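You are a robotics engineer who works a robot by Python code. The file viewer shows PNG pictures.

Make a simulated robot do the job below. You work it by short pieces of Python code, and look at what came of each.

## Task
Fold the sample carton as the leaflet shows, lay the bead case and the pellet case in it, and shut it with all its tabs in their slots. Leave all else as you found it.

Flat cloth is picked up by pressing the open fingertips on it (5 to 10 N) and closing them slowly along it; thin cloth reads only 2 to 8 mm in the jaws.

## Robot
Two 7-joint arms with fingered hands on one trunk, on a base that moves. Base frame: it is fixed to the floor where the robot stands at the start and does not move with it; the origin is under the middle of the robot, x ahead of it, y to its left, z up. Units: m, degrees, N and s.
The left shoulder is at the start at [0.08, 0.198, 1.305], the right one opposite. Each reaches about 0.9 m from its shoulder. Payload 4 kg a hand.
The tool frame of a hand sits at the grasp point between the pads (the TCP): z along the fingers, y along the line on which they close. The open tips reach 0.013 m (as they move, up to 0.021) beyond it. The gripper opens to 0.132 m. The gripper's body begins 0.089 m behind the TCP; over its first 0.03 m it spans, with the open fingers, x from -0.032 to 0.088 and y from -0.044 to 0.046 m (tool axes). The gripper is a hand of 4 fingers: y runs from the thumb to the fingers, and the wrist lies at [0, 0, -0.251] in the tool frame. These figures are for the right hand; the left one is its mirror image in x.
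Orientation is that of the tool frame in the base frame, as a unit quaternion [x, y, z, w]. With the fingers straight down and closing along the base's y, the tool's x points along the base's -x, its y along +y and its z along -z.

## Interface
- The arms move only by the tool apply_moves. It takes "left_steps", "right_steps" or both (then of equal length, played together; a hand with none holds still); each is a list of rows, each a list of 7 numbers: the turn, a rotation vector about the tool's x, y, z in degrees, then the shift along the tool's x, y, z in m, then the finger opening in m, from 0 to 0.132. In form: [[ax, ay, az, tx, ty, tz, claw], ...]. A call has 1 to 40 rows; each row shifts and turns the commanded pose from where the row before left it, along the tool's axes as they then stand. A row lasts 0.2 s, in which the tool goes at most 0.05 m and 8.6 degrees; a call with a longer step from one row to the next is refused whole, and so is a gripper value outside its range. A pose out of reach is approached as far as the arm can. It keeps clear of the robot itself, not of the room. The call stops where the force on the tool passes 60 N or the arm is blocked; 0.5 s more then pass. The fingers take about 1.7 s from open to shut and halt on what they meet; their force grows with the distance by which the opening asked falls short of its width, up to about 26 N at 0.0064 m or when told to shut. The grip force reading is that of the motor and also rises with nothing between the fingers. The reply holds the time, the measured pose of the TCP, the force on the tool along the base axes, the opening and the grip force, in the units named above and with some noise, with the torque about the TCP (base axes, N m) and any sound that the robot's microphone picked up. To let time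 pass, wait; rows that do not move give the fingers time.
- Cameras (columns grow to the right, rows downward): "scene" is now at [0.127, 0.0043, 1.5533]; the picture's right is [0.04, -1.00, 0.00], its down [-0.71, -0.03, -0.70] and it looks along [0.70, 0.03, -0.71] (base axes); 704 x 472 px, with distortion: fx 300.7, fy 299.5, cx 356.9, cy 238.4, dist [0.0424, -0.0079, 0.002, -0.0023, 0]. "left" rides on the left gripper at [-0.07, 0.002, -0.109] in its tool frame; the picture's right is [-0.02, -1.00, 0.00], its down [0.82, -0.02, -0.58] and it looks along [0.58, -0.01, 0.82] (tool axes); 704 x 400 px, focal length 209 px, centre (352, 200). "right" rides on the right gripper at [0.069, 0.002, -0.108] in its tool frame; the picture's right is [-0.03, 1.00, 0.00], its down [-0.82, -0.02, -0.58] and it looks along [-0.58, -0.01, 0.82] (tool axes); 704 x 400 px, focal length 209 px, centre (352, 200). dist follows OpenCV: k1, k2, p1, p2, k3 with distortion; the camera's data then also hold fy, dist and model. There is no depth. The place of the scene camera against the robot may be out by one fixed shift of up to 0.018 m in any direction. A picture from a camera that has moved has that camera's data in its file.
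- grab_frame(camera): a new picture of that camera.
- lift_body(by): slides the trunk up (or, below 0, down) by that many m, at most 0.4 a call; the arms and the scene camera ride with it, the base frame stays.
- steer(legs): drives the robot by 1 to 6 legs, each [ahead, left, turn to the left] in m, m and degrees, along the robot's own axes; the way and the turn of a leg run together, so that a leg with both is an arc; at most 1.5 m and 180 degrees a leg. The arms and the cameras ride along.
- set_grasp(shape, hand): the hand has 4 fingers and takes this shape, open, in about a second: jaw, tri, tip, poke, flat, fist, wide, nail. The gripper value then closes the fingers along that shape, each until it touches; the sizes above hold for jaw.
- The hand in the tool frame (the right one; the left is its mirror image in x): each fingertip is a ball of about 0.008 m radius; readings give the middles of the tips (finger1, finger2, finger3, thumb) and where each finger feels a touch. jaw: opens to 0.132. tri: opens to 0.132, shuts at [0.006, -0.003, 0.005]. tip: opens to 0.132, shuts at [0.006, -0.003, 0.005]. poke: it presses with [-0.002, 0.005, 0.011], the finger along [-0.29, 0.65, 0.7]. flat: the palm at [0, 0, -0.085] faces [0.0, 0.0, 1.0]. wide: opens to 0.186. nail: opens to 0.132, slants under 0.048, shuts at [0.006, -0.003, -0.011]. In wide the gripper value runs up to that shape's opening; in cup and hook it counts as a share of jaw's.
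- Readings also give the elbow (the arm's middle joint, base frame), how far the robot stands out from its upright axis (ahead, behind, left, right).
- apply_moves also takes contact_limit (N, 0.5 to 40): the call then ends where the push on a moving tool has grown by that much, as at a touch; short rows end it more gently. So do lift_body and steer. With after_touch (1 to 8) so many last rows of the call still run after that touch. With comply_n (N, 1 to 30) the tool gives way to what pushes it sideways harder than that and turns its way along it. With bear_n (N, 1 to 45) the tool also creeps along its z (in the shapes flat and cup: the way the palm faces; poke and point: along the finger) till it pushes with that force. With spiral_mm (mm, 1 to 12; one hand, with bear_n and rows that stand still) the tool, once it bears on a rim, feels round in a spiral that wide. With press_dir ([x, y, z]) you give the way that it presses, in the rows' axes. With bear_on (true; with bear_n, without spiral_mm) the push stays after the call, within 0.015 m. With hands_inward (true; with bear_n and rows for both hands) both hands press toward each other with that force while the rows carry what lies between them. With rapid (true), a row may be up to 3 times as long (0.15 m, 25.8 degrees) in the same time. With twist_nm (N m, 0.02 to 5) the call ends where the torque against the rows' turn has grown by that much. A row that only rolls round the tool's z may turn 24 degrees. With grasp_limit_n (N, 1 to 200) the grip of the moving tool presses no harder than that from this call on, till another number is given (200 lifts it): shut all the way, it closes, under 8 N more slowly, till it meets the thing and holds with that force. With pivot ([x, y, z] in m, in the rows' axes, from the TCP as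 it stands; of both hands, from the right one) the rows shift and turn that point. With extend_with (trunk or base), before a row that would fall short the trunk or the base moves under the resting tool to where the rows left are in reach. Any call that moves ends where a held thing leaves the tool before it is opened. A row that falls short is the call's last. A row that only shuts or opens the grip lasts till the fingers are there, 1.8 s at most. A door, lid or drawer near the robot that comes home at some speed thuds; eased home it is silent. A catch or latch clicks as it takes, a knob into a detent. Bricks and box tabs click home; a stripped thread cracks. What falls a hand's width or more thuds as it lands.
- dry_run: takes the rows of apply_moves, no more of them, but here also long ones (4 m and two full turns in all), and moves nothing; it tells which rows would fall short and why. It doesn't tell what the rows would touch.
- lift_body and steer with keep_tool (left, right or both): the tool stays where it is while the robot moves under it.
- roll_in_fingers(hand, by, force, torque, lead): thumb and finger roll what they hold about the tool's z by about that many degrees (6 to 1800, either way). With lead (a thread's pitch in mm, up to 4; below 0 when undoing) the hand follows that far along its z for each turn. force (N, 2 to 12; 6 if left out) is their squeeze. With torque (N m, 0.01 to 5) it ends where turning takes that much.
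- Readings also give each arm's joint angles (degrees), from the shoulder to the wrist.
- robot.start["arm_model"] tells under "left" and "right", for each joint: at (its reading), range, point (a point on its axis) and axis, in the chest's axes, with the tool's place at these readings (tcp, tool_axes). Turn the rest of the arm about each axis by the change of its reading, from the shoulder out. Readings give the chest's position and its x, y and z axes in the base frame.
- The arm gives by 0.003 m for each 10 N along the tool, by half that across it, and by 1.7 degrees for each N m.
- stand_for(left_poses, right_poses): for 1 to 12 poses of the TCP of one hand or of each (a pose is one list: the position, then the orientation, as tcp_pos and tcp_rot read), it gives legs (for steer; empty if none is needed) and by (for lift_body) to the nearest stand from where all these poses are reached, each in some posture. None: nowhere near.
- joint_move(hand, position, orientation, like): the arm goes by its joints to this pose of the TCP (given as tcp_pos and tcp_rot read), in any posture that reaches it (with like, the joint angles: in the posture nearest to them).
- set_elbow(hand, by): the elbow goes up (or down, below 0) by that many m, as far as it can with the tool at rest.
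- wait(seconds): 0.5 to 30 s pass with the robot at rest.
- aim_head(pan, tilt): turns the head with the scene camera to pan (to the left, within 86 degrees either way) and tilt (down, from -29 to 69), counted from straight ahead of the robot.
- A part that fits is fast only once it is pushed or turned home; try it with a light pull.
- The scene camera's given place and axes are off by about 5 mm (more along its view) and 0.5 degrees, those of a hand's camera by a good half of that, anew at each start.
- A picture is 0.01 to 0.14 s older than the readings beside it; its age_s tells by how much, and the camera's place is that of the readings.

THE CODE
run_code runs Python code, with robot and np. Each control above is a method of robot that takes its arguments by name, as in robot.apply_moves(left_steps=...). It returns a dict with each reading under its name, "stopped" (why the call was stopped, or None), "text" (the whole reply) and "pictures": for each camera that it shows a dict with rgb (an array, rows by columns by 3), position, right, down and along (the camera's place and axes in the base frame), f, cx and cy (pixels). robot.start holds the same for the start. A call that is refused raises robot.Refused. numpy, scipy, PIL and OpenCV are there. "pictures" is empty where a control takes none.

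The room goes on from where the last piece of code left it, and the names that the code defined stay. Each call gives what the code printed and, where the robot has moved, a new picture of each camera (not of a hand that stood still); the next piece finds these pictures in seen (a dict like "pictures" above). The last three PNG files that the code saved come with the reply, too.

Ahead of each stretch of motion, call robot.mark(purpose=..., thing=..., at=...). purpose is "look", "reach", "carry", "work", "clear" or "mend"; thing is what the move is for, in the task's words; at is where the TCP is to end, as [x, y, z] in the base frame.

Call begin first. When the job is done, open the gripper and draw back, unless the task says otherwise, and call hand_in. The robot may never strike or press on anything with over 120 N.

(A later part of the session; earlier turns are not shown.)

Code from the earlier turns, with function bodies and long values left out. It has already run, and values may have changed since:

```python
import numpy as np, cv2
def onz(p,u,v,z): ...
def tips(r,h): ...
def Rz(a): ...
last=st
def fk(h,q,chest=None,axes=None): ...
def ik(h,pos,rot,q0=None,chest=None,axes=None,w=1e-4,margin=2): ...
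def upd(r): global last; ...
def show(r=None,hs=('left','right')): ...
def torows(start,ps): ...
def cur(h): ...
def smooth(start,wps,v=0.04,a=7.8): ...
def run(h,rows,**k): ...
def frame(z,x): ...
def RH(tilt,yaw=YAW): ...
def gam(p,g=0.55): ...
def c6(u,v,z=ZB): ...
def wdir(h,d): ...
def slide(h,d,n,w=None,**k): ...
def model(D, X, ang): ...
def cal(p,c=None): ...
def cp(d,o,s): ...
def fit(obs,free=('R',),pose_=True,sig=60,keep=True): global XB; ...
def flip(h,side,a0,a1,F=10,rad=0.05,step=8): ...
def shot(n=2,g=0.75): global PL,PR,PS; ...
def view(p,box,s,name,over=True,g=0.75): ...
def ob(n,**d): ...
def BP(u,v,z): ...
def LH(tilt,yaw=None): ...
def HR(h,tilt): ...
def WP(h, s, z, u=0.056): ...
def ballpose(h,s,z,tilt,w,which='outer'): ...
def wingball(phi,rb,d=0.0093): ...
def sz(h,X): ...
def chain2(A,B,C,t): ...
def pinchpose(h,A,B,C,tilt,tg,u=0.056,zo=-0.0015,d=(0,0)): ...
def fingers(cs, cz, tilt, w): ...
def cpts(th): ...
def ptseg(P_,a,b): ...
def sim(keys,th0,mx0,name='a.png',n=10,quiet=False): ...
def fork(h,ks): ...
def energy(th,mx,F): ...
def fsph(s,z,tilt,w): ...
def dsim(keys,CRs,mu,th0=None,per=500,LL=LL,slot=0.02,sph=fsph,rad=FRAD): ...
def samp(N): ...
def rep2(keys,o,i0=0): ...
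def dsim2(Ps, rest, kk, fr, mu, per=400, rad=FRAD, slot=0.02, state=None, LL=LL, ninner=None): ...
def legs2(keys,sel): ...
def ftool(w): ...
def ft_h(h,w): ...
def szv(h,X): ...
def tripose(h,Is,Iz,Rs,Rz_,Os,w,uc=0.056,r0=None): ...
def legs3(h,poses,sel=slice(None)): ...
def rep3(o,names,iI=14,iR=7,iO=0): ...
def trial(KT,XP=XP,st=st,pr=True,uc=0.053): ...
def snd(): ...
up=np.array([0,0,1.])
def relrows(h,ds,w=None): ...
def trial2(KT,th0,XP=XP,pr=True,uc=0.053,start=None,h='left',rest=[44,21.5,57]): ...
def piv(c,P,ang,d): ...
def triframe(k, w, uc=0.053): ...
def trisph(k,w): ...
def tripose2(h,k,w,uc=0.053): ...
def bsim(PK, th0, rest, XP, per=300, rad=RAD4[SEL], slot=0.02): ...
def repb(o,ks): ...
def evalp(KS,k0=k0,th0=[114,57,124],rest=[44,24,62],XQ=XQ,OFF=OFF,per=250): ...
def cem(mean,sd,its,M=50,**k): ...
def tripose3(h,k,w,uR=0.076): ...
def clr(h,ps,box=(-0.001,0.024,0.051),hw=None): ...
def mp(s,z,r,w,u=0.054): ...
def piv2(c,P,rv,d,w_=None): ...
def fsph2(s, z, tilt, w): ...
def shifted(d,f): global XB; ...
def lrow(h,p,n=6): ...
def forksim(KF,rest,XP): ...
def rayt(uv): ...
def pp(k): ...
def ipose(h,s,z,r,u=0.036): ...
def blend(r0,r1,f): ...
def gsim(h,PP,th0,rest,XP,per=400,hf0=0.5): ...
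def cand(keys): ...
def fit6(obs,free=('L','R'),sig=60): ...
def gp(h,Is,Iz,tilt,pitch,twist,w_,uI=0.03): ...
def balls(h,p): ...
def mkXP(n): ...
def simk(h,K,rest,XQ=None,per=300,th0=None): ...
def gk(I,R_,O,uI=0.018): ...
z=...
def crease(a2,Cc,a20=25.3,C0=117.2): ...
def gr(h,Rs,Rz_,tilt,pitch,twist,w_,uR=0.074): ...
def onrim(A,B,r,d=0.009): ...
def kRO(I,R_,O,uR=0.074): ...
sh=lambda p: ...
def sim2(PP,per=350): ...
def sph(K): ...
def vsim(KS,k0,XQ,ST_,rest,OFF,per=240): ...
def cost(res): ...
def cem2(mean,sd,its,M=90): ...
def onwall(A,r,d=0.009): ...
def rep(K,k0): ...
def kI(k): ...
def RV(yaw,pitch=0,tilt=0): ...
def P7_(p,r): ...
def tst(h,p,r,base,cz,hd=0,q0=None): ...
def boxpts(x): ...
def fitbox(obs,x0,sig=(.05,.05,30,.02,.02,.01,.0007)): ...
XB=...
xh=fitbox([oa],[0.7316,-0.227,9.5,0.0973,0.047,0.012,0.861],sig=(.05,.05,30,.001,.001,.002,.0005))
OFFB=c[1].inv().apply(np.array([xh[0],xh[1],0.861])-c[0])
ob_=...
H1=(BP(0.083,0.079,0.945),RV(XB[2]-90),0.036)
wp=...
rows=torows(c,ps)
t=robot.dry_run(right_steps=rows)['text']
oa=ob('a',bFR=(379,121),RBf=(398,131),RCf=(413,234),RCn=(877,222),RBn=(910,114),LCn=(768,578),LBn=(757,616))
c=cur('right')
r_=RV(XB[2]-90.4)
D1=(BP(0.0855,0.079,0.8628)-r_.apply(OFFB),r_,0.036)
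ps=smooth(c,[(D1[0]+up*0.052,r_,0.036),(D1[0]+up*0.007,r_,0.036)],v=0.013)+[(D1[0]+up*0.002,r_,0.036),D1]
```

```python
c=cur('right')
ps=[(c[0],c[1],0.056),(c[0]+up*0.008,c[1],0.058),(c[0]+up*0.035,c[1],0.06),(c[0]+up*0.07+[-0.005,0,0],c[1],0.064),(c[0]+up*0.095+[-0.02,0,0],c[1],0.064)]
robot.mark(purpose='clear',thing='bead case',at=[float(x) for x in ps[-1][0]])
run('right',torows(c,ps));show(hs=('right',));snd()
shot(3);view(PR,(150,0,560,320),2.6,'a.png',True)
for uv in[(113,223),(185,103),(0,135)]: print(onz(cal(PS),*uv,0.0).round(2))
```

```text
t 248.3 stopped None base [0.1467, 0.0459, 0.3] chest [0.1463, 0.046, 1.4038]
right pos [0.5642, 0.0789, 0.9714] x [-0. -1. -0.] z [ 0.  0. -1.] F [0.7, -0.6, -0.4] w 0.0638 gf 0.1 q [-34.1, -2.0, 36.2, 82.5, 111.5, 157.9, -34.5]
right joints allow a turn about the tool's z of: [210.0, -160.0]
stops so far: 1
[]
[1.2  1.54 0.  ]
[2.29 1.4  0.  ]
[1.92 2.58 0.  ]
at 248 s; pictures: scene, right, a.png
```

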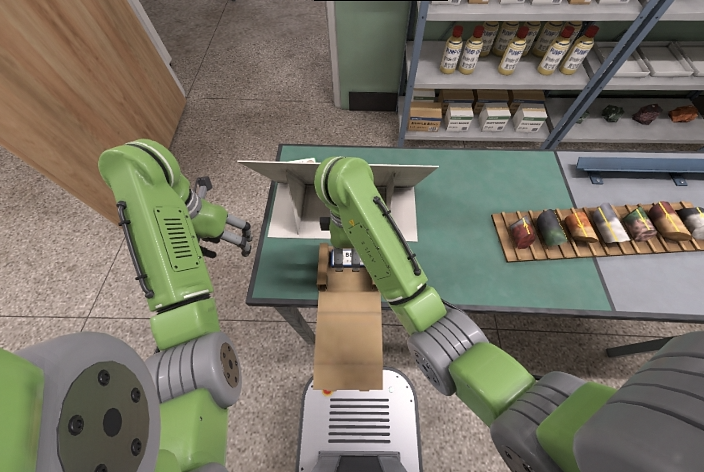

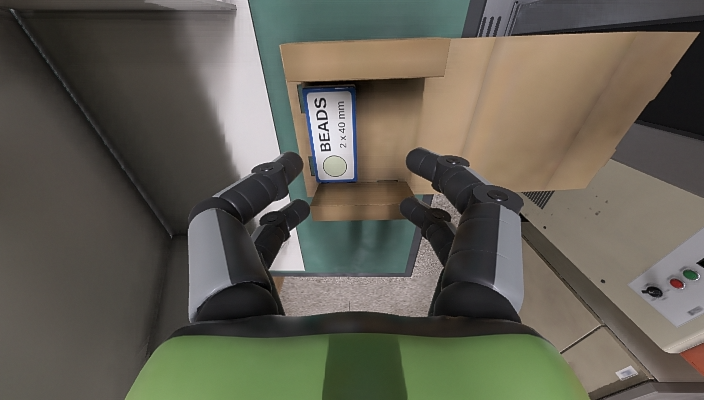

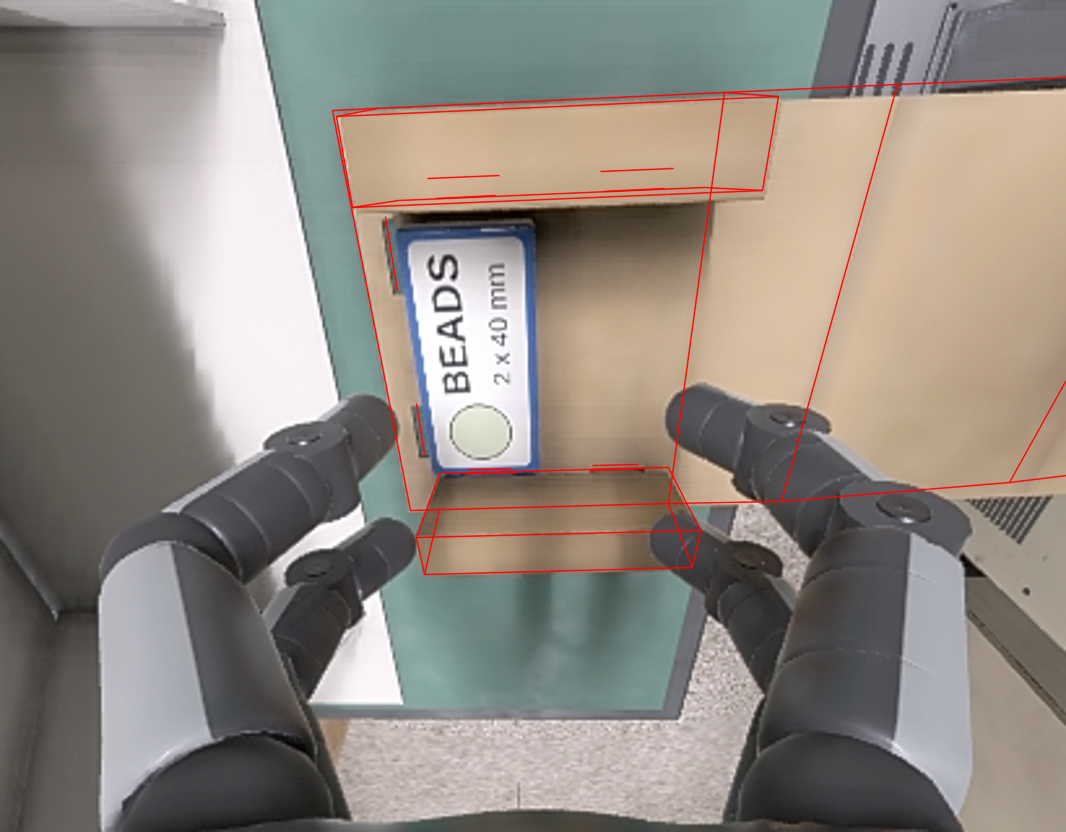

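```python
robot.mark(purpose='reach',thing='pellet case',at=[0.964,0.794,0.971])
upd(robot.steer(legs=[[0,0.56,0],[0.403,0.152,0]]));show()
shot(4)
```

```text
t 254.9 stopped None base [0.5513, 0.7598, -0.2] chest [0.5545, 0.7604, 1.4037]
left pos [0.9665, 1.0526, 1.0046] x [-1.  0. -0.] z [-0.   -0.13 -0.99] F [0.1, 0.0, 0.3] w 0.0594 gf 0.2 q [21.4, -31.5, 77.8, 66.3, 122.8, 153.6, -173.2]
right pos [0.9729, 0.7902, 0.9698] x [-0.01 -1.   -0.  ] z [-0.  0. -1.] F [1.2, -0.9, 0.9] w 0.0638 gf 0.0 q [-34.0, -1.8, 36.3, 82.0, 111.4, 158.0, -34.7]
stops so far: 1
at 255 s; pictures: scene, right, left
```

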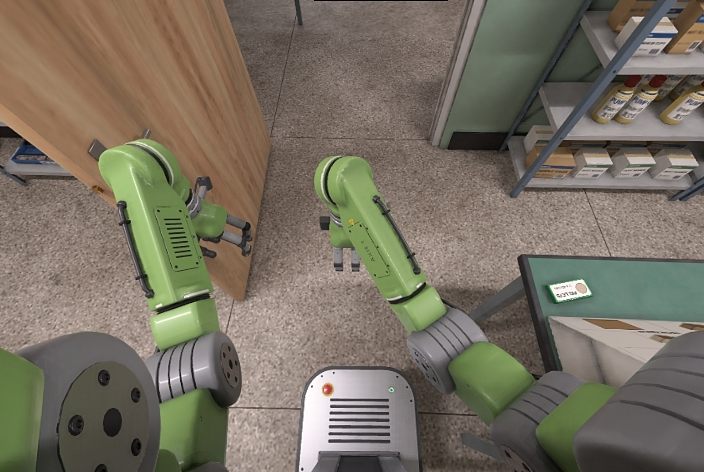

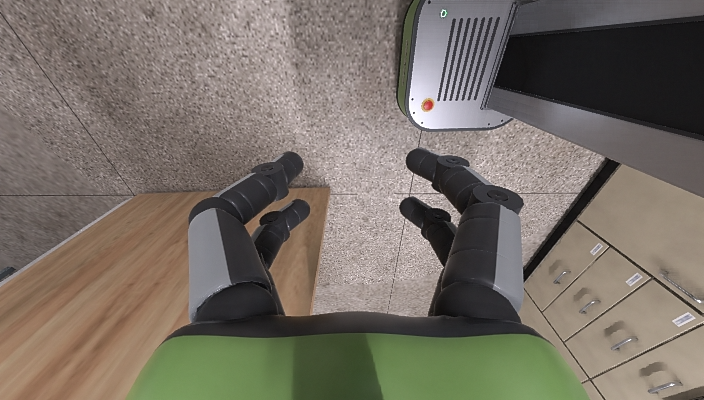

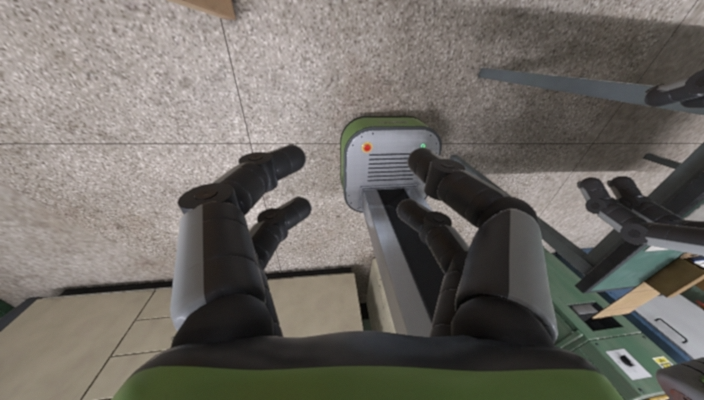

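```python
view(PS,(535,265,610,320),13,'a.png',False)
```

```text
at 255 s; pictures: a.png
```

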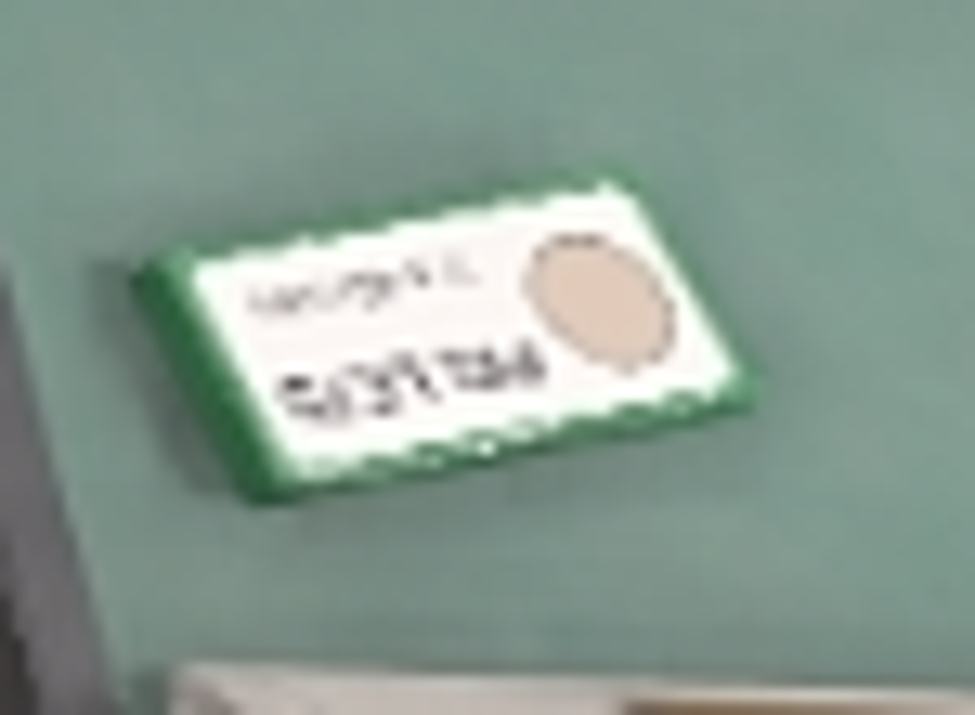

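```python
oa=ob('a',NLt=(175,248),FLt=(622,170),FRt=(768,388),NRt=(288,485),NLb=(132,280),NRb=(252,503))
xp=fitbox([oa],[0.905,0.239,-79,0.097,0.047,0.012,0.861],sig=(.05,.05,30,.01,.01,.002,.0005))
c=cur('right');Hp=(np.array([xp[0],xp[1],0.93]),RV(xp[2]),0.064)
wp=[(np.array([0.975,0.50,0.97]),RV(-86),0.064),(np.array([xp[0]+0.012,xp[1]+0.06,0.955]),RV(xp[2]),0.064),Hp]
ps=smooth(c,wp,v=0.045,a=7.8);rows=torows(c,ps);t=robot.dry_run(right_steps=rows+relrows('right',[-up*0.028]*2))['text'];print(len(rows),t[:300])
def standdist(P):
    # distance to the leaflet board (top edge x .685 z 1.118, foot x .845 z .863, y -.12...31)
    a=np.array([0.685,1.118]);b=np.array([0.845,0.863]);q=P[[0,2]];t=np.clip((q-a)@(b-a)/((b-a)@(b-a)),0,1);d=np.linalg.norm(q-a-t*(b-a));return np.hypot(d,max(P[1]-0.31,-0.12-P[1],0))
qq=np.array(last['right_joint angles'])
for p in ps[::2]+[Hp,(Hp[0]-up*0.056,Hp[1],0)]:
    qq,e,a=ik('right',p[0],p[1],q0=qq);tcp,_,pts=fk('right',qq);seg=np.vstack([pts[1:],tcp]);L_=np.vstack([np.linspace(seg[i],seg[i+1],6) for i in range(len(seg)-1)])
    print(p[0].round(2),qq.round(0).astype(int).tolist(),'arm-board %.3f'%min(standdist(x) for x in L_[:-5]),'tcp %.3f'%standdist(tcp))
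```

```text
[  0.906    0.2366 -78.4146   0.0947   0.0458   0.0124   0.861 ] rms 0.26
13 every row is in reach
right fingertips at the last pose, as now bent (base frame): [[0.87, 0.211, 0.868], [0.862, 0.246, 0.868], [0.941, 0.262, 0.868], [0.947, 0.227, 0.868]]
[0.97 0.75 0.97] [-28, -8, 41, 83, 110, 159, -42] arm-board 0.275 tcp 0.467
[0.97 0.66 0.97] [-16, -17, 48, 86, 111, 159, -55] arm-board 0.265 tcp 0.387
[0.97 0.57 0.97] [-2, -22, 52, 86, 113, 156, -69] arm-board 0.254 tcp 0.310
[0.97 0.48 0.97] [13, -22, 55, 82, 116, 153, -82] arm-board 0.234 tcp 0.240
[0.95 0.4  0.97] [27, -21, 56, 78, 119, 149, -96] arm-board 0.198 tcp 0.171
[0.92 0.32 0.96] [40, -17, 55, 73, 123, 144, -108] arm-board 0.157 tcp 0.117
[0.91 0.24 0.93] [50, -5, 46, 65, 130, 134, -111] arm-board 0.114 tcp 0.087
[0.91 0.24 0.93] [50, -5, 46, 65, 130, 134, -111] arm-board 0.114 tcp 0.087
[0.91 0.24 0.87] [50, -2, 37, 63, 139, 121, -103] arm-board 0.104 tcp 0.062
at 255 s; pictures: scene
```

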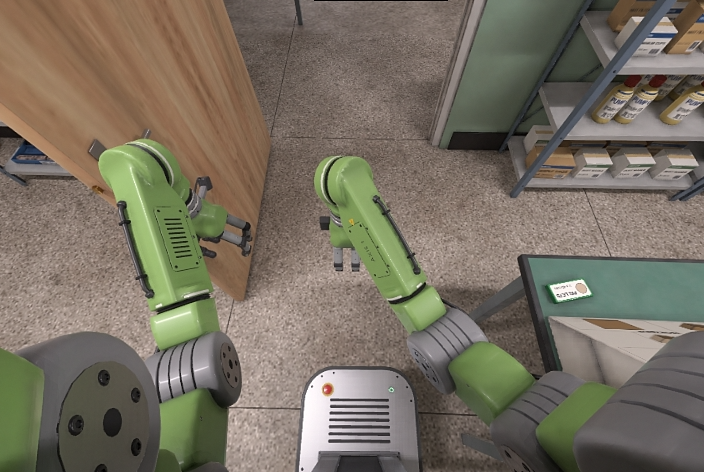

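```python
robot.mark(purpose='reach',thing='pellet case',at=[float(x) for x in Hp[0]])
run('right',rows);show(hs=('right',));snd()
shot(4);view(PR,(200,0,520,260),3,'a.png',False)
```

```text
t 257.9 stopped None base [0.5513, 0.7599, -0.2] chest [0.5543, 0.755, 1.4043]
right pos [0.9034, 0.234, 0.9297] x [ 0.2  -0.98 -0.01] z [ 0.    0.01 -1.  ] F [-0.3, -0.4, 0.6] w 0.0638 gf 0.0 q [50.2, -5.9, 47.6, 63.7, 131.0, 133.8, -111.4]
right joints allow a turn about the tool's z of: [290.0, -70.0]
stops so far: 1
[]
at 258 s; pictures: scene, right, a.png
```

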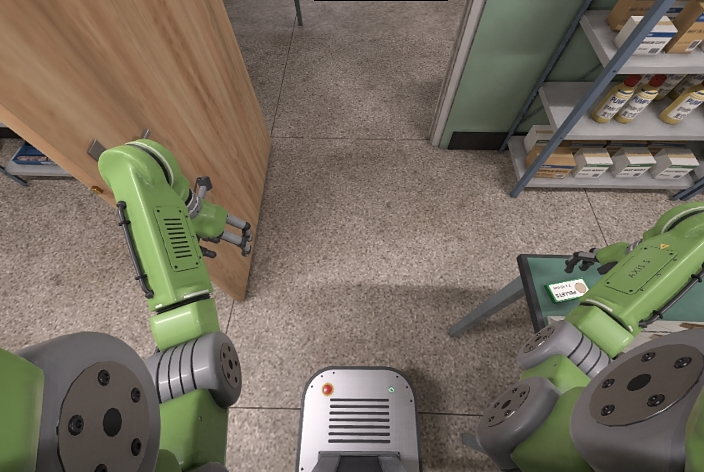

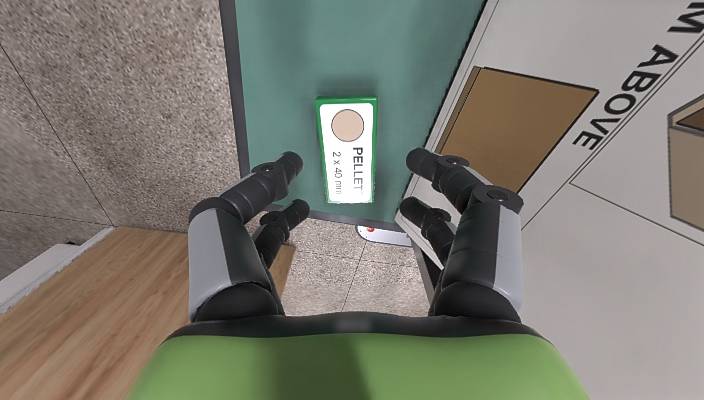

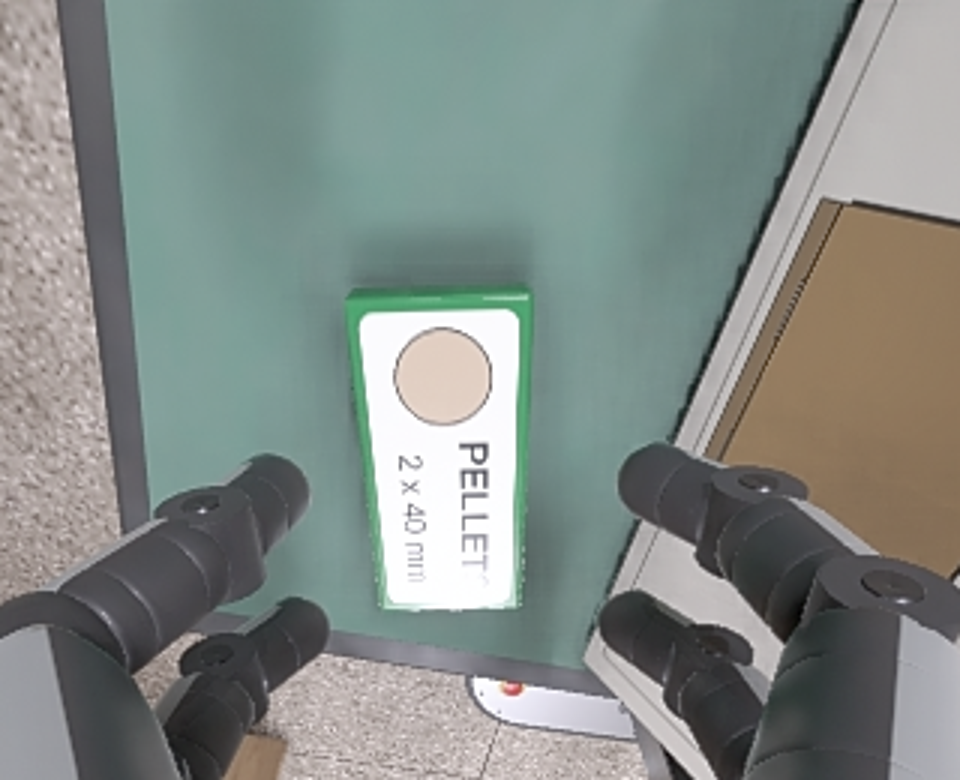

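```python
oa=ob('a',FLt=(345,299),FRt=(532,296),NLt=(382,610),NRt=(522,607),FLb=(352,288),FRb=(527,285))
xp=fitbox([oa],[0.905,0.237,-78.4,0.097,0.047,0.012,0.861],sig=(.05,.05,30,.005,.005,.002,.0005))
for uv in[(585,665),(860,2)]: print(onz(cal(PR),*(np.array(uv)/3+[200,0]),0.863).round(3))
c=cur('right');G=(np.array([xp[0],xp[1],0.8742]),RV(xp[2]),0.064)
ps=smooth(c,[(G[0]+up*0.034,G[1],0.064),(G[0]+up*0.014,G[1],0.064)],v=0.011)+[(G[0]+up*d,G[1],0.064) for d in(0.007,0.002,0)]
robot.mark(purpose='reach',thing='pellet case',at=[float(x) for x in G[0]])
run('right',torows(c,ps),contact_limit=6);show(hs=('right',));print(tips(last,'right').round(4))
shot(3);view(PR,(200,40,520,300),3,'a.png',False)
```

```text
[  0.9079   0.2367 -78.3493   0.0951   0.0462   0.0126   0.861 ] rms 0.3
[0.842 0.309 0.863]
[0.839 0.121 0.863]
t 260.6 stopped None base [0.5513, 0.7599, -0.2] chest [0.5531, 0.7585, 1.404]
right pos [0.9089, 0.2365, 0.8751] x [ 0.2  -0.98  0.01] z [ 0.   -0.01 -1.  ] F [-0.6, 0.5, 3.9] w 0.0639 gf 0.1 q [49.1, -2.8, 37.8, 63.0, 138.6, 120.7, -102.2]
right_touch: [-, [-0.0208, 0.0413, 0.015], [-0.0209, -0.0418, 0.015], -]
right joints allow a turn about the tool's z of: [280.0, -70.0]
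stops so far: 1
[[0.8722 0.2111 0.8703]
 [0.8663 0.2456 0.87  ]
 [0.9446 0.2617 0.8702]
 [0.9514 0.2262 0.87  ]]
at 261 s; pictures: scene, right, a.png
```

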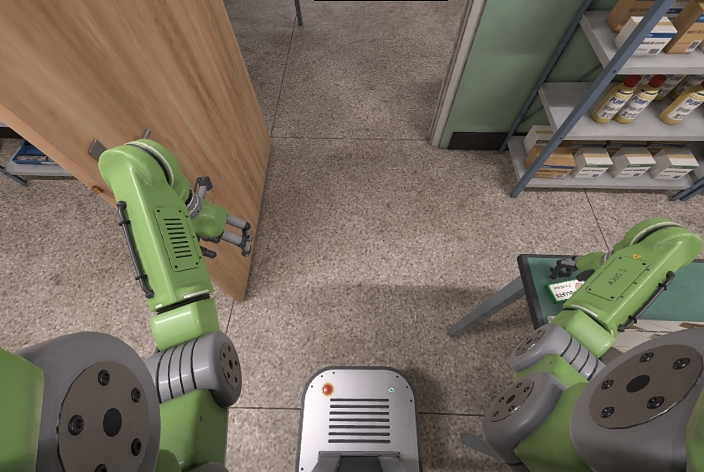

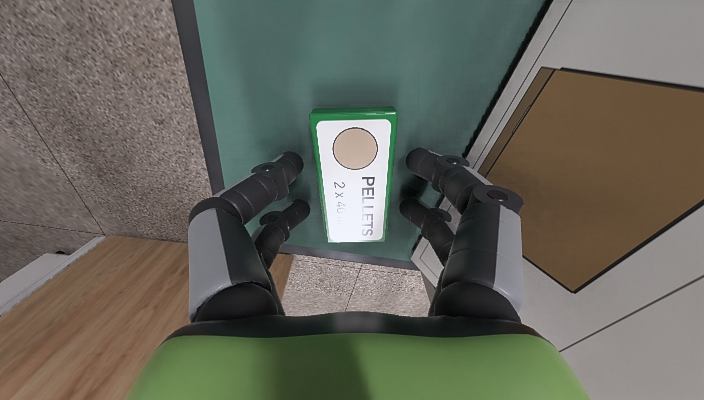

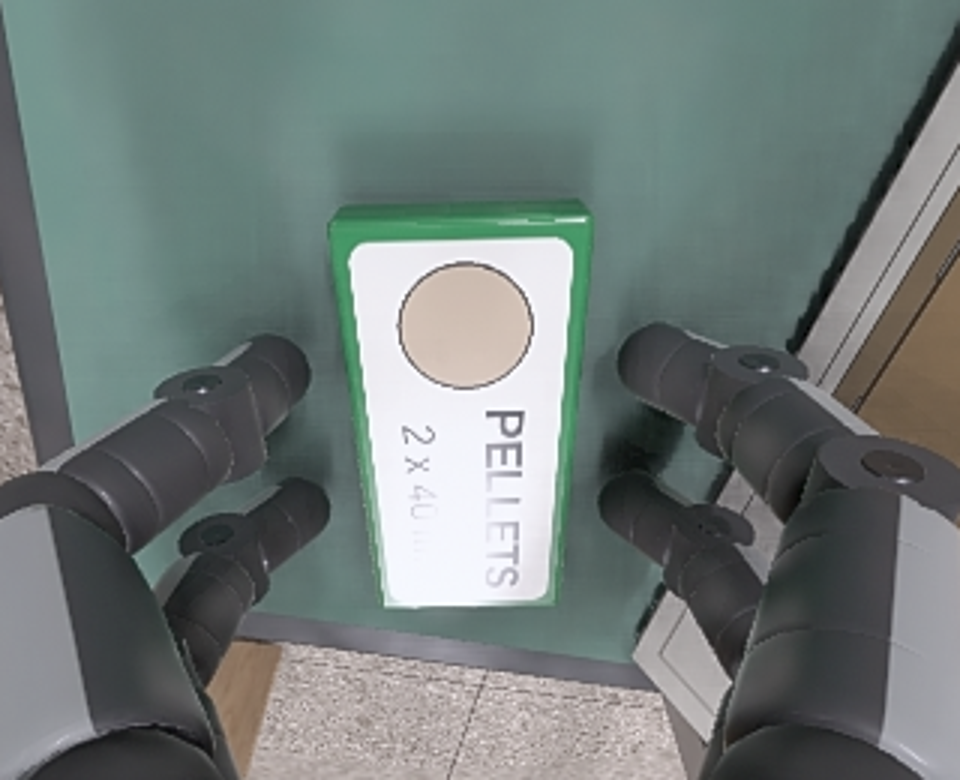

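```python
robot.mark(purpose='reach',thing='pellet case',at=[0.908,0.2365,0.875])
run('right',relrows('right',[up*0.0012],0.035),grasp_limit_n=12);show(hs=('right',));print(tips(last,'right').round(4))
shot(3);view(PR,(200,40,520,300),3,'a.png',False)
bn=np.array([*last['robot x, y, heading'][:2],0])
def rball(x,y,z_,pitch,w_,yaw=-90,tilt=0):
    r=RV(yaw,pitch,tilt);return (np.array([x,y,z_])-r.apply([0,w_/2+0.008,0.005]),r,w_)
def lhold(u,s=0.014,z_=0.058,lean=-15,w_=0.13): return gp('left',s,z_,lean,0,0,w_,u)
sw=[rball(0.53,0.076,0.95,0,0.04),rball(0.30,0.076,0.92,15,0.04),rball(0.26,0.076,0.85,20,0.04),rball(0.285,0.076,0.835,20,0.03),rball(0.31,0.076,0.96,20,0.03),rball(0.39,0.076,1.04,20,0.03),rball(0.49,0.076,1.065,20,0.03),rball(0.60,0.076,1.03,20,0.03),rball(0.64,0.076,0.93,20,0.03),rball(0.49,0.076,0.94,0,0.13),rball(0.49,0.076,0.885,0,0.13)]
for S in[(0.05,0.25),(0.05,0.17),(0.02,0.32)]:
    d=bn-np.array([*S,0]);sh_=lambda p:(p[0]+d,p[1],p[2])
    rr=torows(cur('right'),[(cur('right')[0]+up*0.08,cur('right')[1],0.035)]+[sh_(p) for p in sw]);rl=torows(cur('left'),[cur('left'),sh_(lhold(0.055))]);rl+=z(0.13,len(rr)-len(rl))
    print(S,robot.dry_run(left_steps=rl,right_steps=rr)['text'].split('fingertips')[0][:600])
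```

```text
t 261.3 stopped None base [0.5513, 0.7599, -0.2] chest [0.553, 0.7587, 1.4039]
right pos [0.9086, 0.237, 0.8755] x [ 0.2  -0.98  0.  ] z [ 0. -0. -1.] F [-0.4, -0.8, 3.0] w 0.0428 gf 8.9 q [49.1, -2.9, 37.9, 63.1, 138.5, 120.9, -102.3]
right_touch: [[0.0176, 0.0261, 0.0076], [-0.018, 0.0275, 0.0101], [-0.0186, -0.0253, 0.0067], [0.0181, -0.0237, 0.0062]]
right joints allow a turn about the tool's z of: [280.0, -70.0]
stops so far: 1
[[0.8831 0.2134 0.8693]
 [0.8745 0.2483 0.8693]
 [0.935  0.2595 0.8685]
 [0.9406 0.2253 0.8695]]
(0.05, 0.25) every row is in reach
left 
(0.05, 0.17) every row is in reach
left 
(0.02, 0.32) right hand would fall short: row 3, 4, 5, 6 (row 3: the arm would meet the robot's body; short by 0.022 m and 1.0 degrees; another posture of the arm reaches the last pose; with extend_with the robot looks for a place from which the rows are in reach)
left
at 261 s; pictures: scene, right, a.png
```

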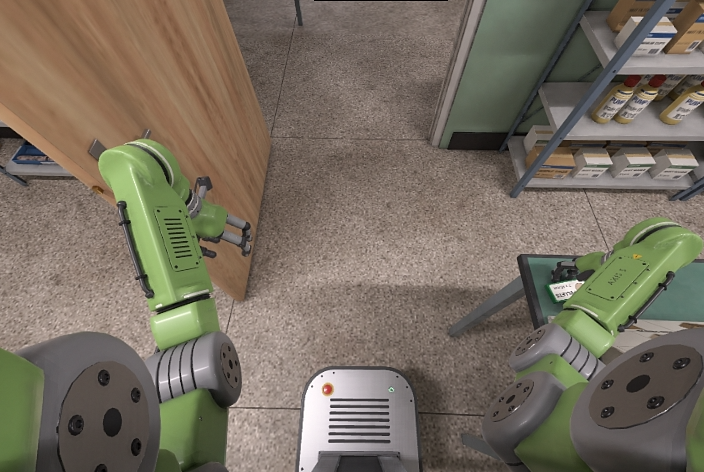

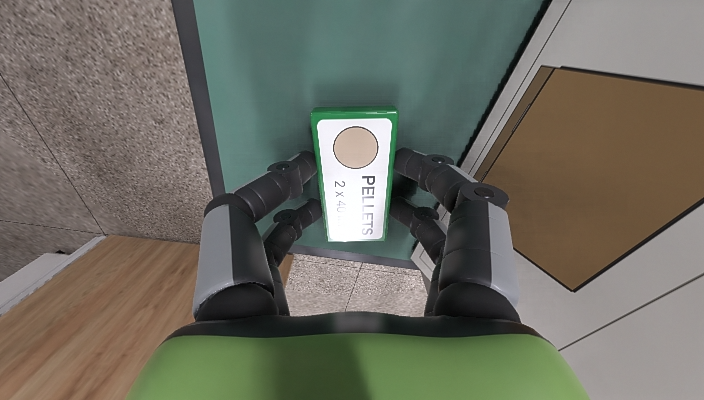

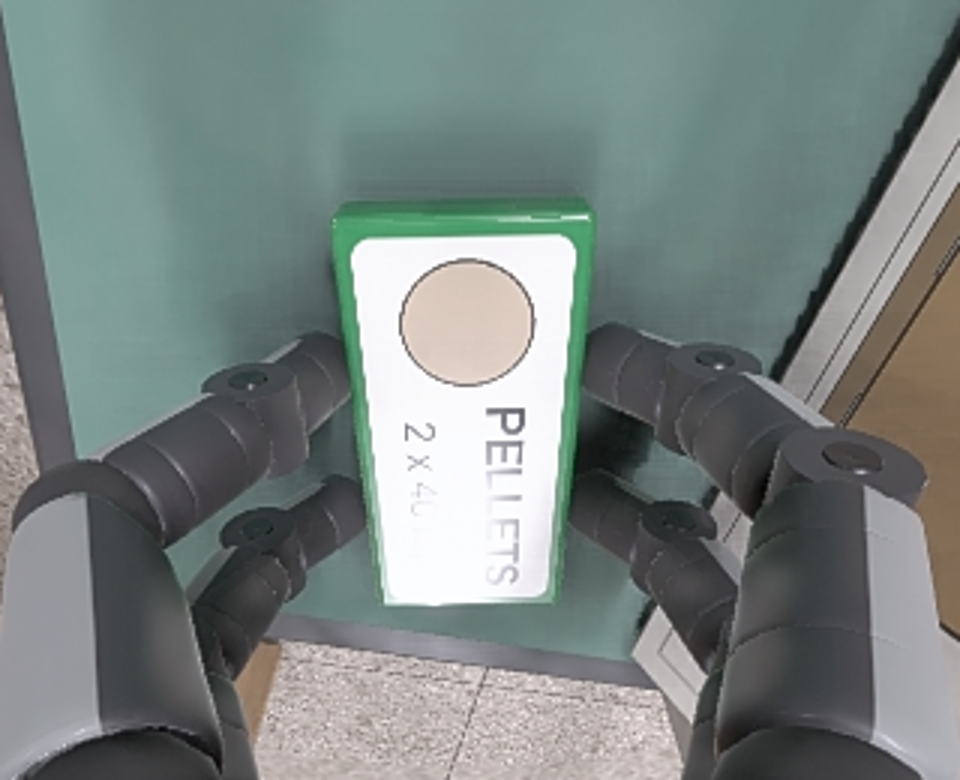

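```python
oa=ob('a',FLt=(331,221),FRt=(597,217),NLt=(385,605),NRt=(561,602))
xh=fitbox([oa],[0.908,0.237,-78.4,0.0951,0.0462,0.0124,0.8615],sig=(.05,.05,30,.001,.001,.002,.0005))
c=cur('right');OFFP=c[1].inv().apply(np.array([xh[0],xh[1],0.8618])-c[0]);dyawP=xh[2]-np.degrees(np.arctan2(*c[1].apply([1,0,0])[[1,0]]));print(OFFP.round(4),dyawP)
Tp=(np.array([1.036,0.626,0.955]),RV(-89.5),0.035)
ps=smooth(c,[(c[0]+[0.003,0.004,0.03],c[1],0.035),(np.array([0.93,0.32,0.95]),RV(-81),0.035),Tp],v=0.04,a=7.8);rows=torows(c,ps)
t=robot.dry_run(right_steps=rows)['text'];print(len(rows),t[:100])
if t.startswith('every'):
    robot.mark(purpose='carry',thing='pellet case',at=[0.525,0.076,0.955])
    run('right',rows);show(hs=('right',))
    if not last['stopped'] and last['right_grip_width']>0.04:
        upd(robot.steer(legs=[[-0.46,-0.14,0],[-0.05,-0.41,0]]));show();snd()
    shot(4);view(PR,(150,0,560,320),2.6,'a.png',True)
```

```text
[  0.9078   0.2377 -78.3884   0.095    0.0464   0.0123   0.8615] rms 0.28
[-0.0009  0.0007  0.0137] 0.005100271261170519
12 every row is in reach
right fingertips at the last pose, as now bent (base frame): [[1.006, 0.61, 0.
t 264.2 stopped None base [0.5513, 0.7599, -0.2] chest [0.5555, 0.7602, 1.4046]
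right pos [1.036, 0.6289, 0.9521] x [ 0.01 -1.    0.01] z [-0.01 -0.01 -1.  ] F [0.1, -0.4, -0.6] w 0.0441 gf 11.8 q [-9.7, -5.3, 42.0, 75.3, 120.2, 147.2, -50.8]
right_touch: [[0.0178, 0.0235, 0.0045], [-0.0174, 0.0238, 0.0048], [-0.0181, -0.0235, 0.0053], [0.0184, -0.0235, 0.0049]]
right joints allow a turn about the tool's z of: [230.0, -140.0]
stops so far: 1
t 269.5 stopped None base [0.0409, 0.2147, -0.2] chest [0.0412, 0.2158, 1.4039]
left pos [0.4523, 0.5069, 1.004] x [-1.  0. -0.] z [-0.   -0.13 -0.99] F [-0.2, 0.2, 0.1] w 0.0594 gf 0.0 q [21.4, -31.6, 77.8, 66.4, 122.8, 153.6, -173.2]
right pos [0.5227, 0.0817, 0.9518] x [ 0.01 -1.    0.  ] z [-0.01 -0.   -1.  ] F [-0.8, -0.1, 0.0] w 0.0441 gf 11.4 q [-9.5, -5.2, 41.7, 75.5, 120.8, 146.9, -50.7]
right_touch: [[0.0179, 0.0235, 0.005], [-0.0179, 0.0242, 0.005], [-0.0175, -0.0234, 0.0049], [0.0187, -0.0234, 0.0055]]
stops so far: 1
[]
at 269 s; pictures: scene, right, left, a.png
```

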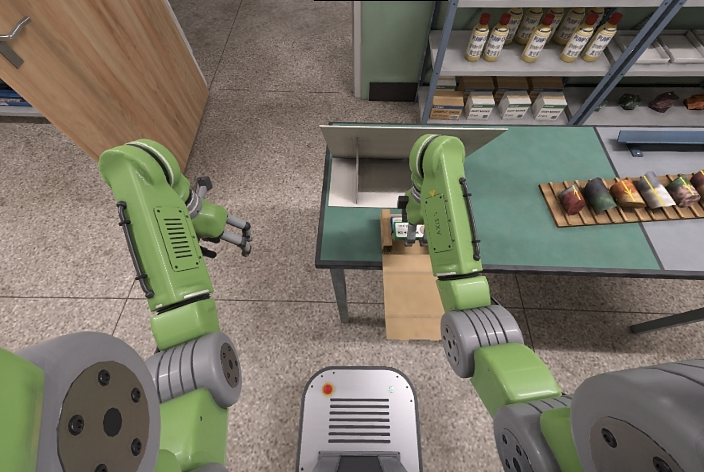

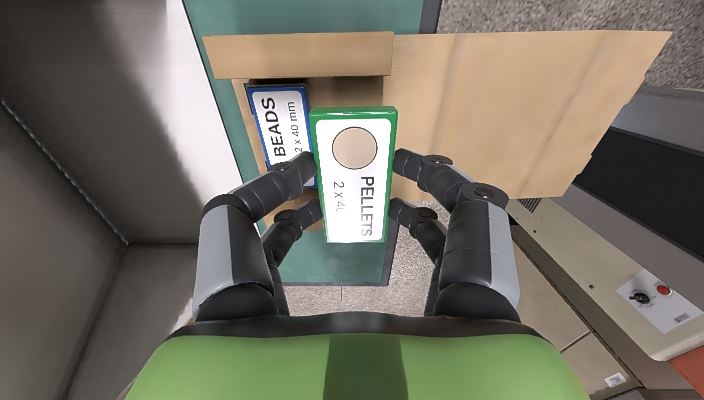

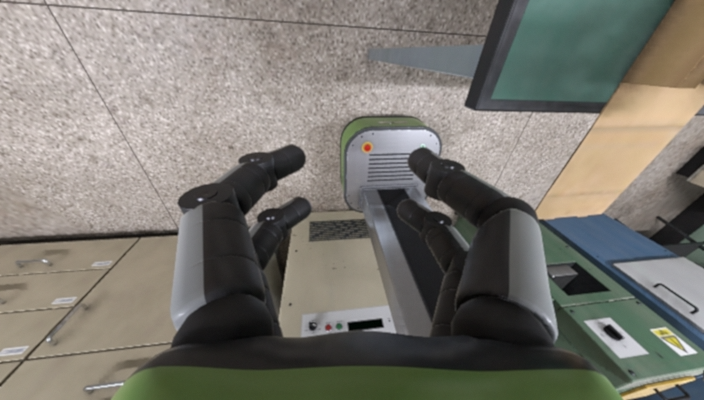

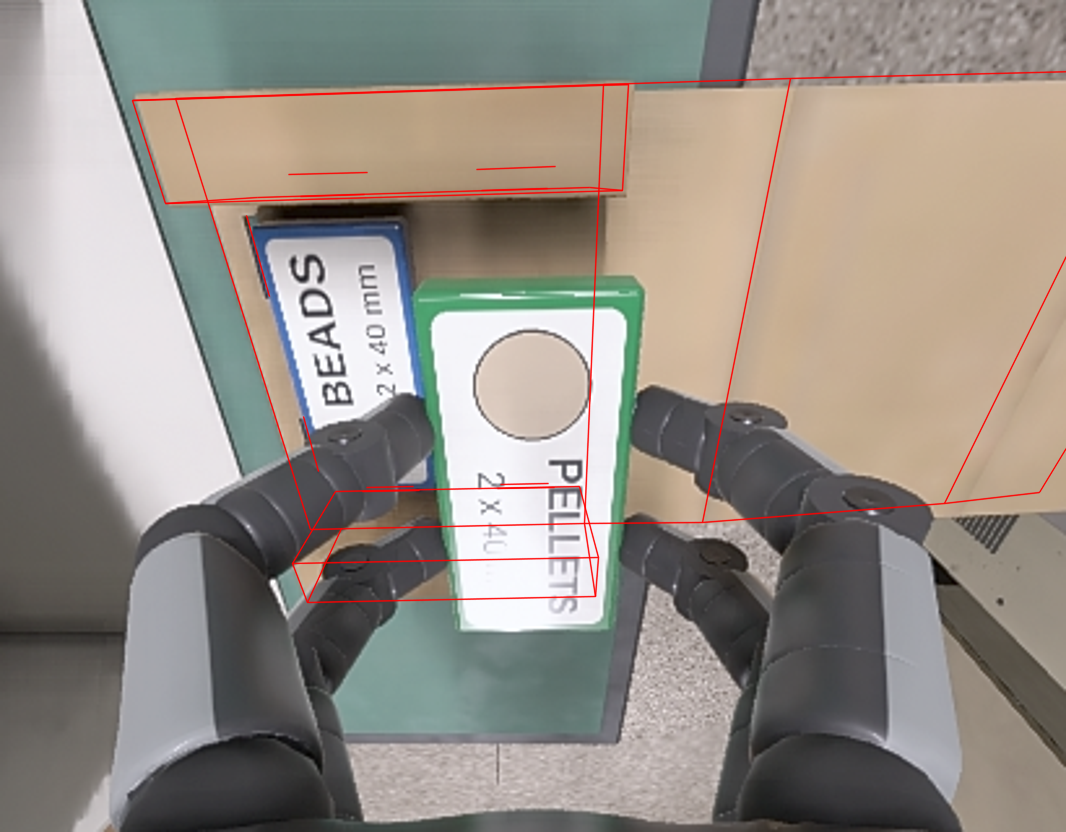

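```python
view(PR,(150,0,704,320),1.9,'a.png',False)
view(PR,(180,10,420,250),4.4,'b.png',False)
```

```text
at 269 s; pictures: a.png, b.png
```

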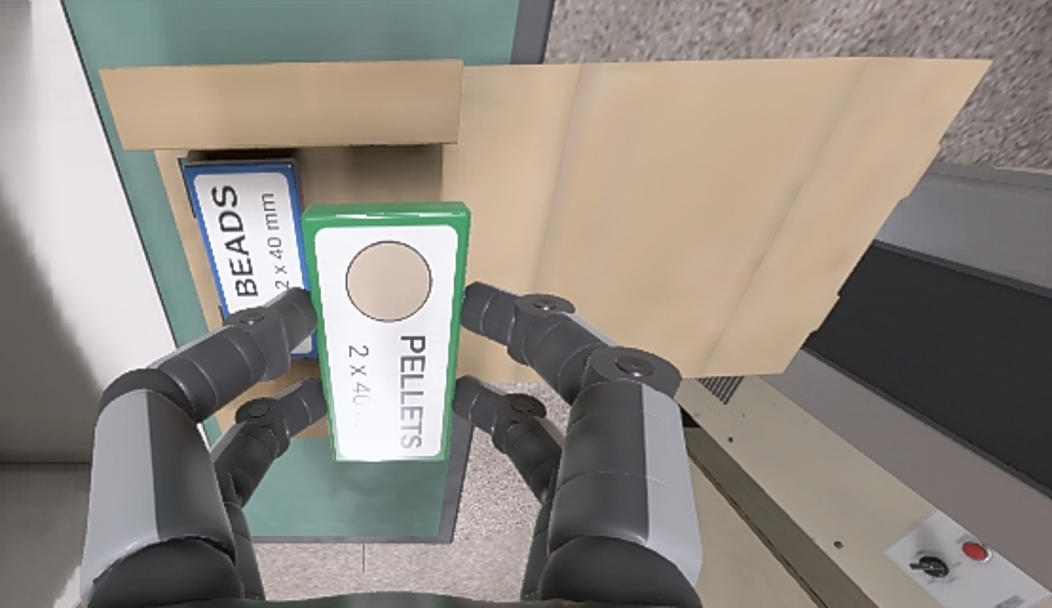

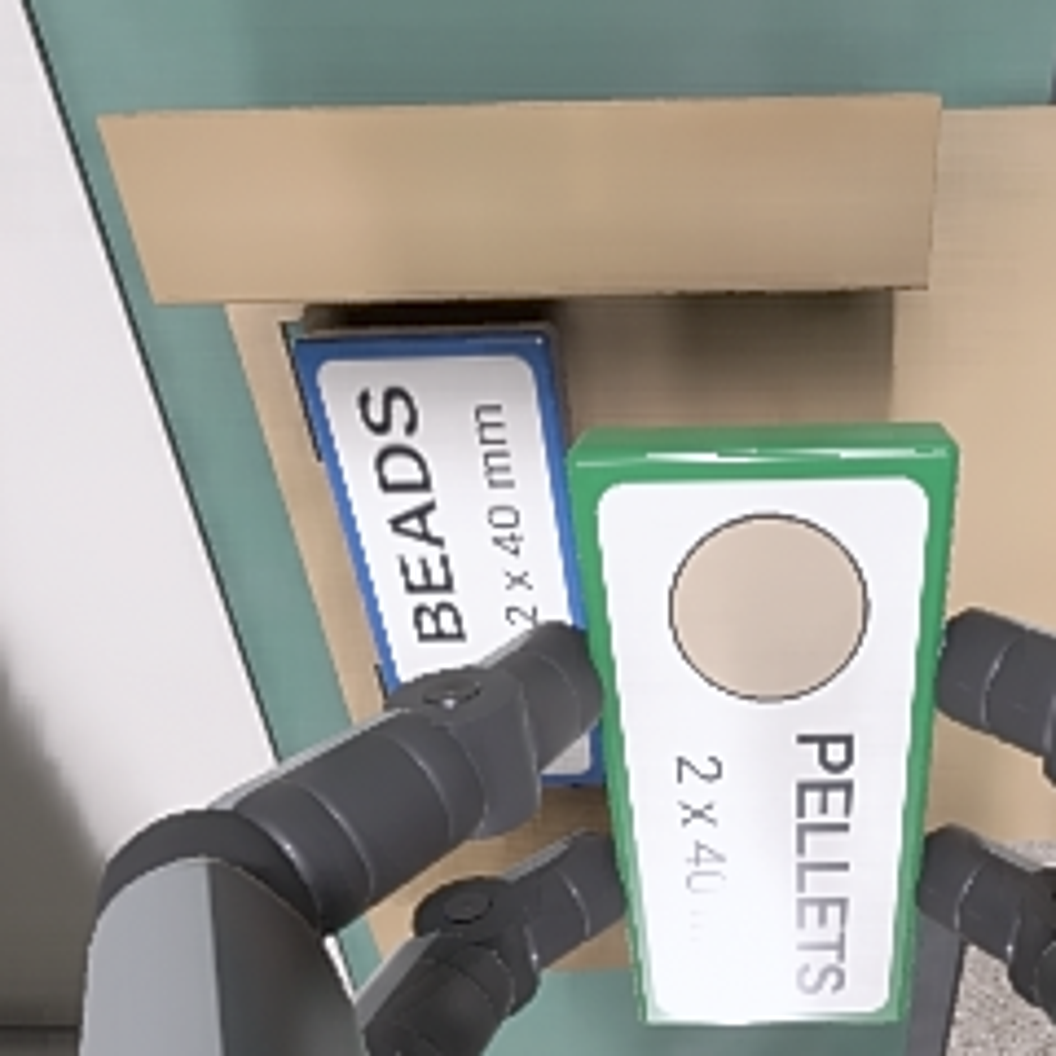

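```python
oa=ob('a',T3R=(992,60),T3L=(786,372),T2R=(868,58),T2L=(702,376),T1R=(582,64))
ob_=ob('b',RBf=(96,118),RCf=(155,303),RCn=(928,289),RBn=(941,95),RF0=(290,322),RF1=(326,460))
fit([oa,ob_],free=('R','T'))
out=Rz(XB[2]).apply([0,1,0]);U=Rz(XB[2]).apply([1,0,0])
xbb=fitbox([ob('b',FLt=(293,340),FRt=(551,337),NRt=(606,787))],[0.585,0.076,-90,0.097,0.047,0.0118,0.8632],sig=(.05,.05,30,.0005,.0005,.0005,.0005))
print('bead u,v',Rz(-XB[2]).apply([xbb[0]-XB[0],xbb[1]-XB[1],0]).round(4))
c=cur('right');r_=RV(XB[2]-90);D2=(BP(0.0145,0.079,0.8635)-r_.apply(OFFP),r_,0.035);print(c[0],D2[0])
ps=smooth(c,[(D2[0]+up*0.055,r_,0.035),(D2[0]+up*0.007,r_,0.035)],v=0.013)+[(D2[0]+up*0.002,r_,0.035),D2]
robot.mark(purpose='carry',thing='pellet case',at=[float(x) for x in D2[0]])
run('right',torows(c,ps));show(hs=('right',));snd()
shot(3);view(PR,(150,0,560,320),2.6,'a.png',True)
```

```text
pose [ 0.4983 -0.0016  0.2135  0.8622] {'R': array([92.2, 84.4, 90. ]), 'T': array([ 3. , -4.7,  0.6])} rms 1.31
[  0.5853   0.0793 -90.2917   0.0971   0.0471   0.0119   0.8633] rms 0.18
bead u,v [0.0874 0.0806 0.    ]
[0.5227 0.0817 0.9518] [0.5131 0.0765 0.8772]
t 271.7 stopped None base [0.0409, 0.2145, -0.2] chest [0.0406, 0.212, 1.4043]
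right pos [0.5134, 0.0762, 0.878] x [ 0. -1.  0.] z [ 0. -0. -1.] F [0.4, -0.6, 0.2] w 0.0441 gf 12.3 q [-9.1, -3.4, 28.0, 78.0, 134.2, 128.2, -37.1]
right_touch: [[0.0176, 0.0242, 0.0046], [-0.0176, 0.0241, 0.0047], [-0.0181, -0.0241, 0.0044], [0.018, -0.024, 0.0052]]
right joints allow a turn about the tool's z of: [210.0, -140.0]
stops so far: 1
[]
at 272 s; pictures: scene, right, a.png
```

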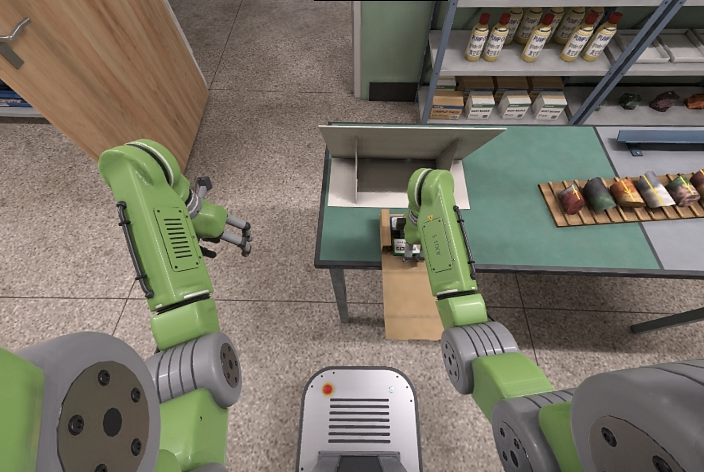

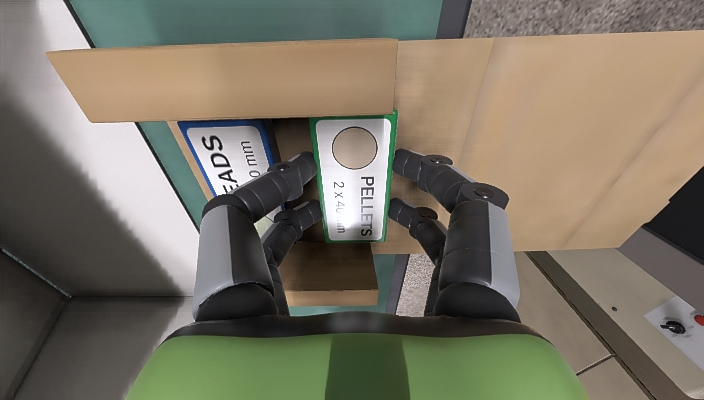

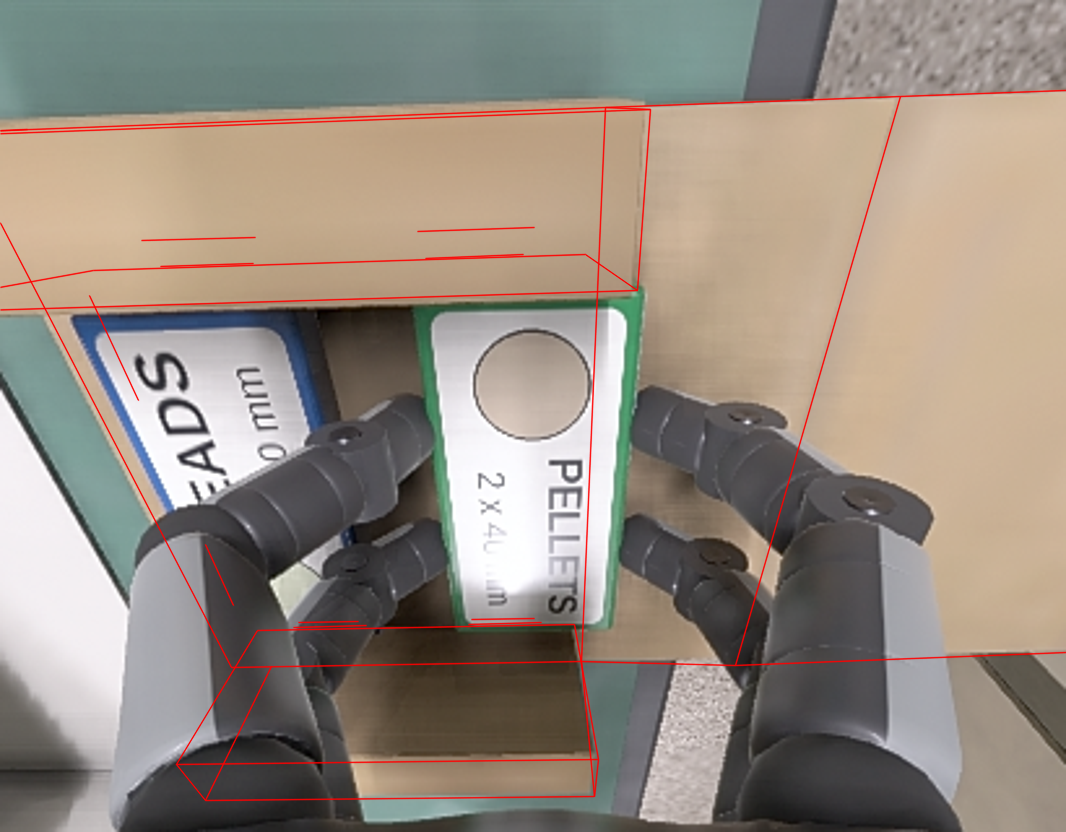

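```python
c=cur('right')
d1=(c[0]-up*0.0016,c[1],0.035);d2=(d1[0]-U*0.0008,c[1],0.052)
rb=d2[0]+d2[1].apply([0,0.034,0.005])
e1=piv2(d2,rb,-out*14,up*0.0012);e2=(e1[0]+U*0.0205,e1[1],0.052)
print((rb-BP(0,0.079,0.863)).round(4))
ps=[d1,d2,d2,piv2(d2,rb,-out*7,up*0.0012),e1]+smooth(e1,[e2],v=0.005)
robot.mark(purpose='carry',thing='pellet case',at=[float(x) for x in e2[0]])
rows=torows(c,ps);run('right',rows[:3]);show(hs=('right',));
run('right',rows[3:]);show(hs=('right',));snd();print(szv('right',tips(last,'right')).round(4))
shot(3);view(PR,(150,0,560,320),2.6,'a.png',True)
```

```text
[-0.0193 -0.0012  0.0083]
t 273.0 stopped None base [0.041, 0.2145, -0.2] chest [0.0404, 0.2121, 1.4043]
right pos [0.5124, 0.0762, 0.8766] x [ 0. -1.  0.] z [ 0. -0. -1.] F [0.5, -0.3, 1.8] w 0.0512 gf 0.1 q [-9.2, -3.4, 27.8, 78.1, 134.3, 127.9, -36.9]
right_touch: [[0.0187, 0.0324, 0.0144], [-0.0171, 0.0323, 0.0144], [-0.0177, -0.0329, 0.0135], -]
right joints allow a turn about the tool's z of: [210.0, -140.0]
stops so far: 1
t 275.0 stopped None base [0.0409, 0.2145, -0.2] chest [0.0414, 0.2131, 1.404]
right pos [0.5303, 0.076, 0.885] x [ 0. -1. -0.] z [ 0.24  0.   -0.97] F [-0.1, 1.0, 0.5] w 0.0524 gf 0.0 q [-10.1, -9.6, 25.1, 89.4, 141.9, 110.9, -26.6]
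right_touch: [[0.0193, 0.0329, 0.0135], -, -, -]
right joints allow a turn about the tool's z of: [200.0, -150.0]
stops so far: 1
[]
[[0.0591 0.0103 0.001 ]
 [0.0961 0.0102 0.0004]
 [0.0952 0.0267 0.0667]
 [0.0594 0.0261 0.0655]]
at 275 s; pictures: scene, right, a.png
```

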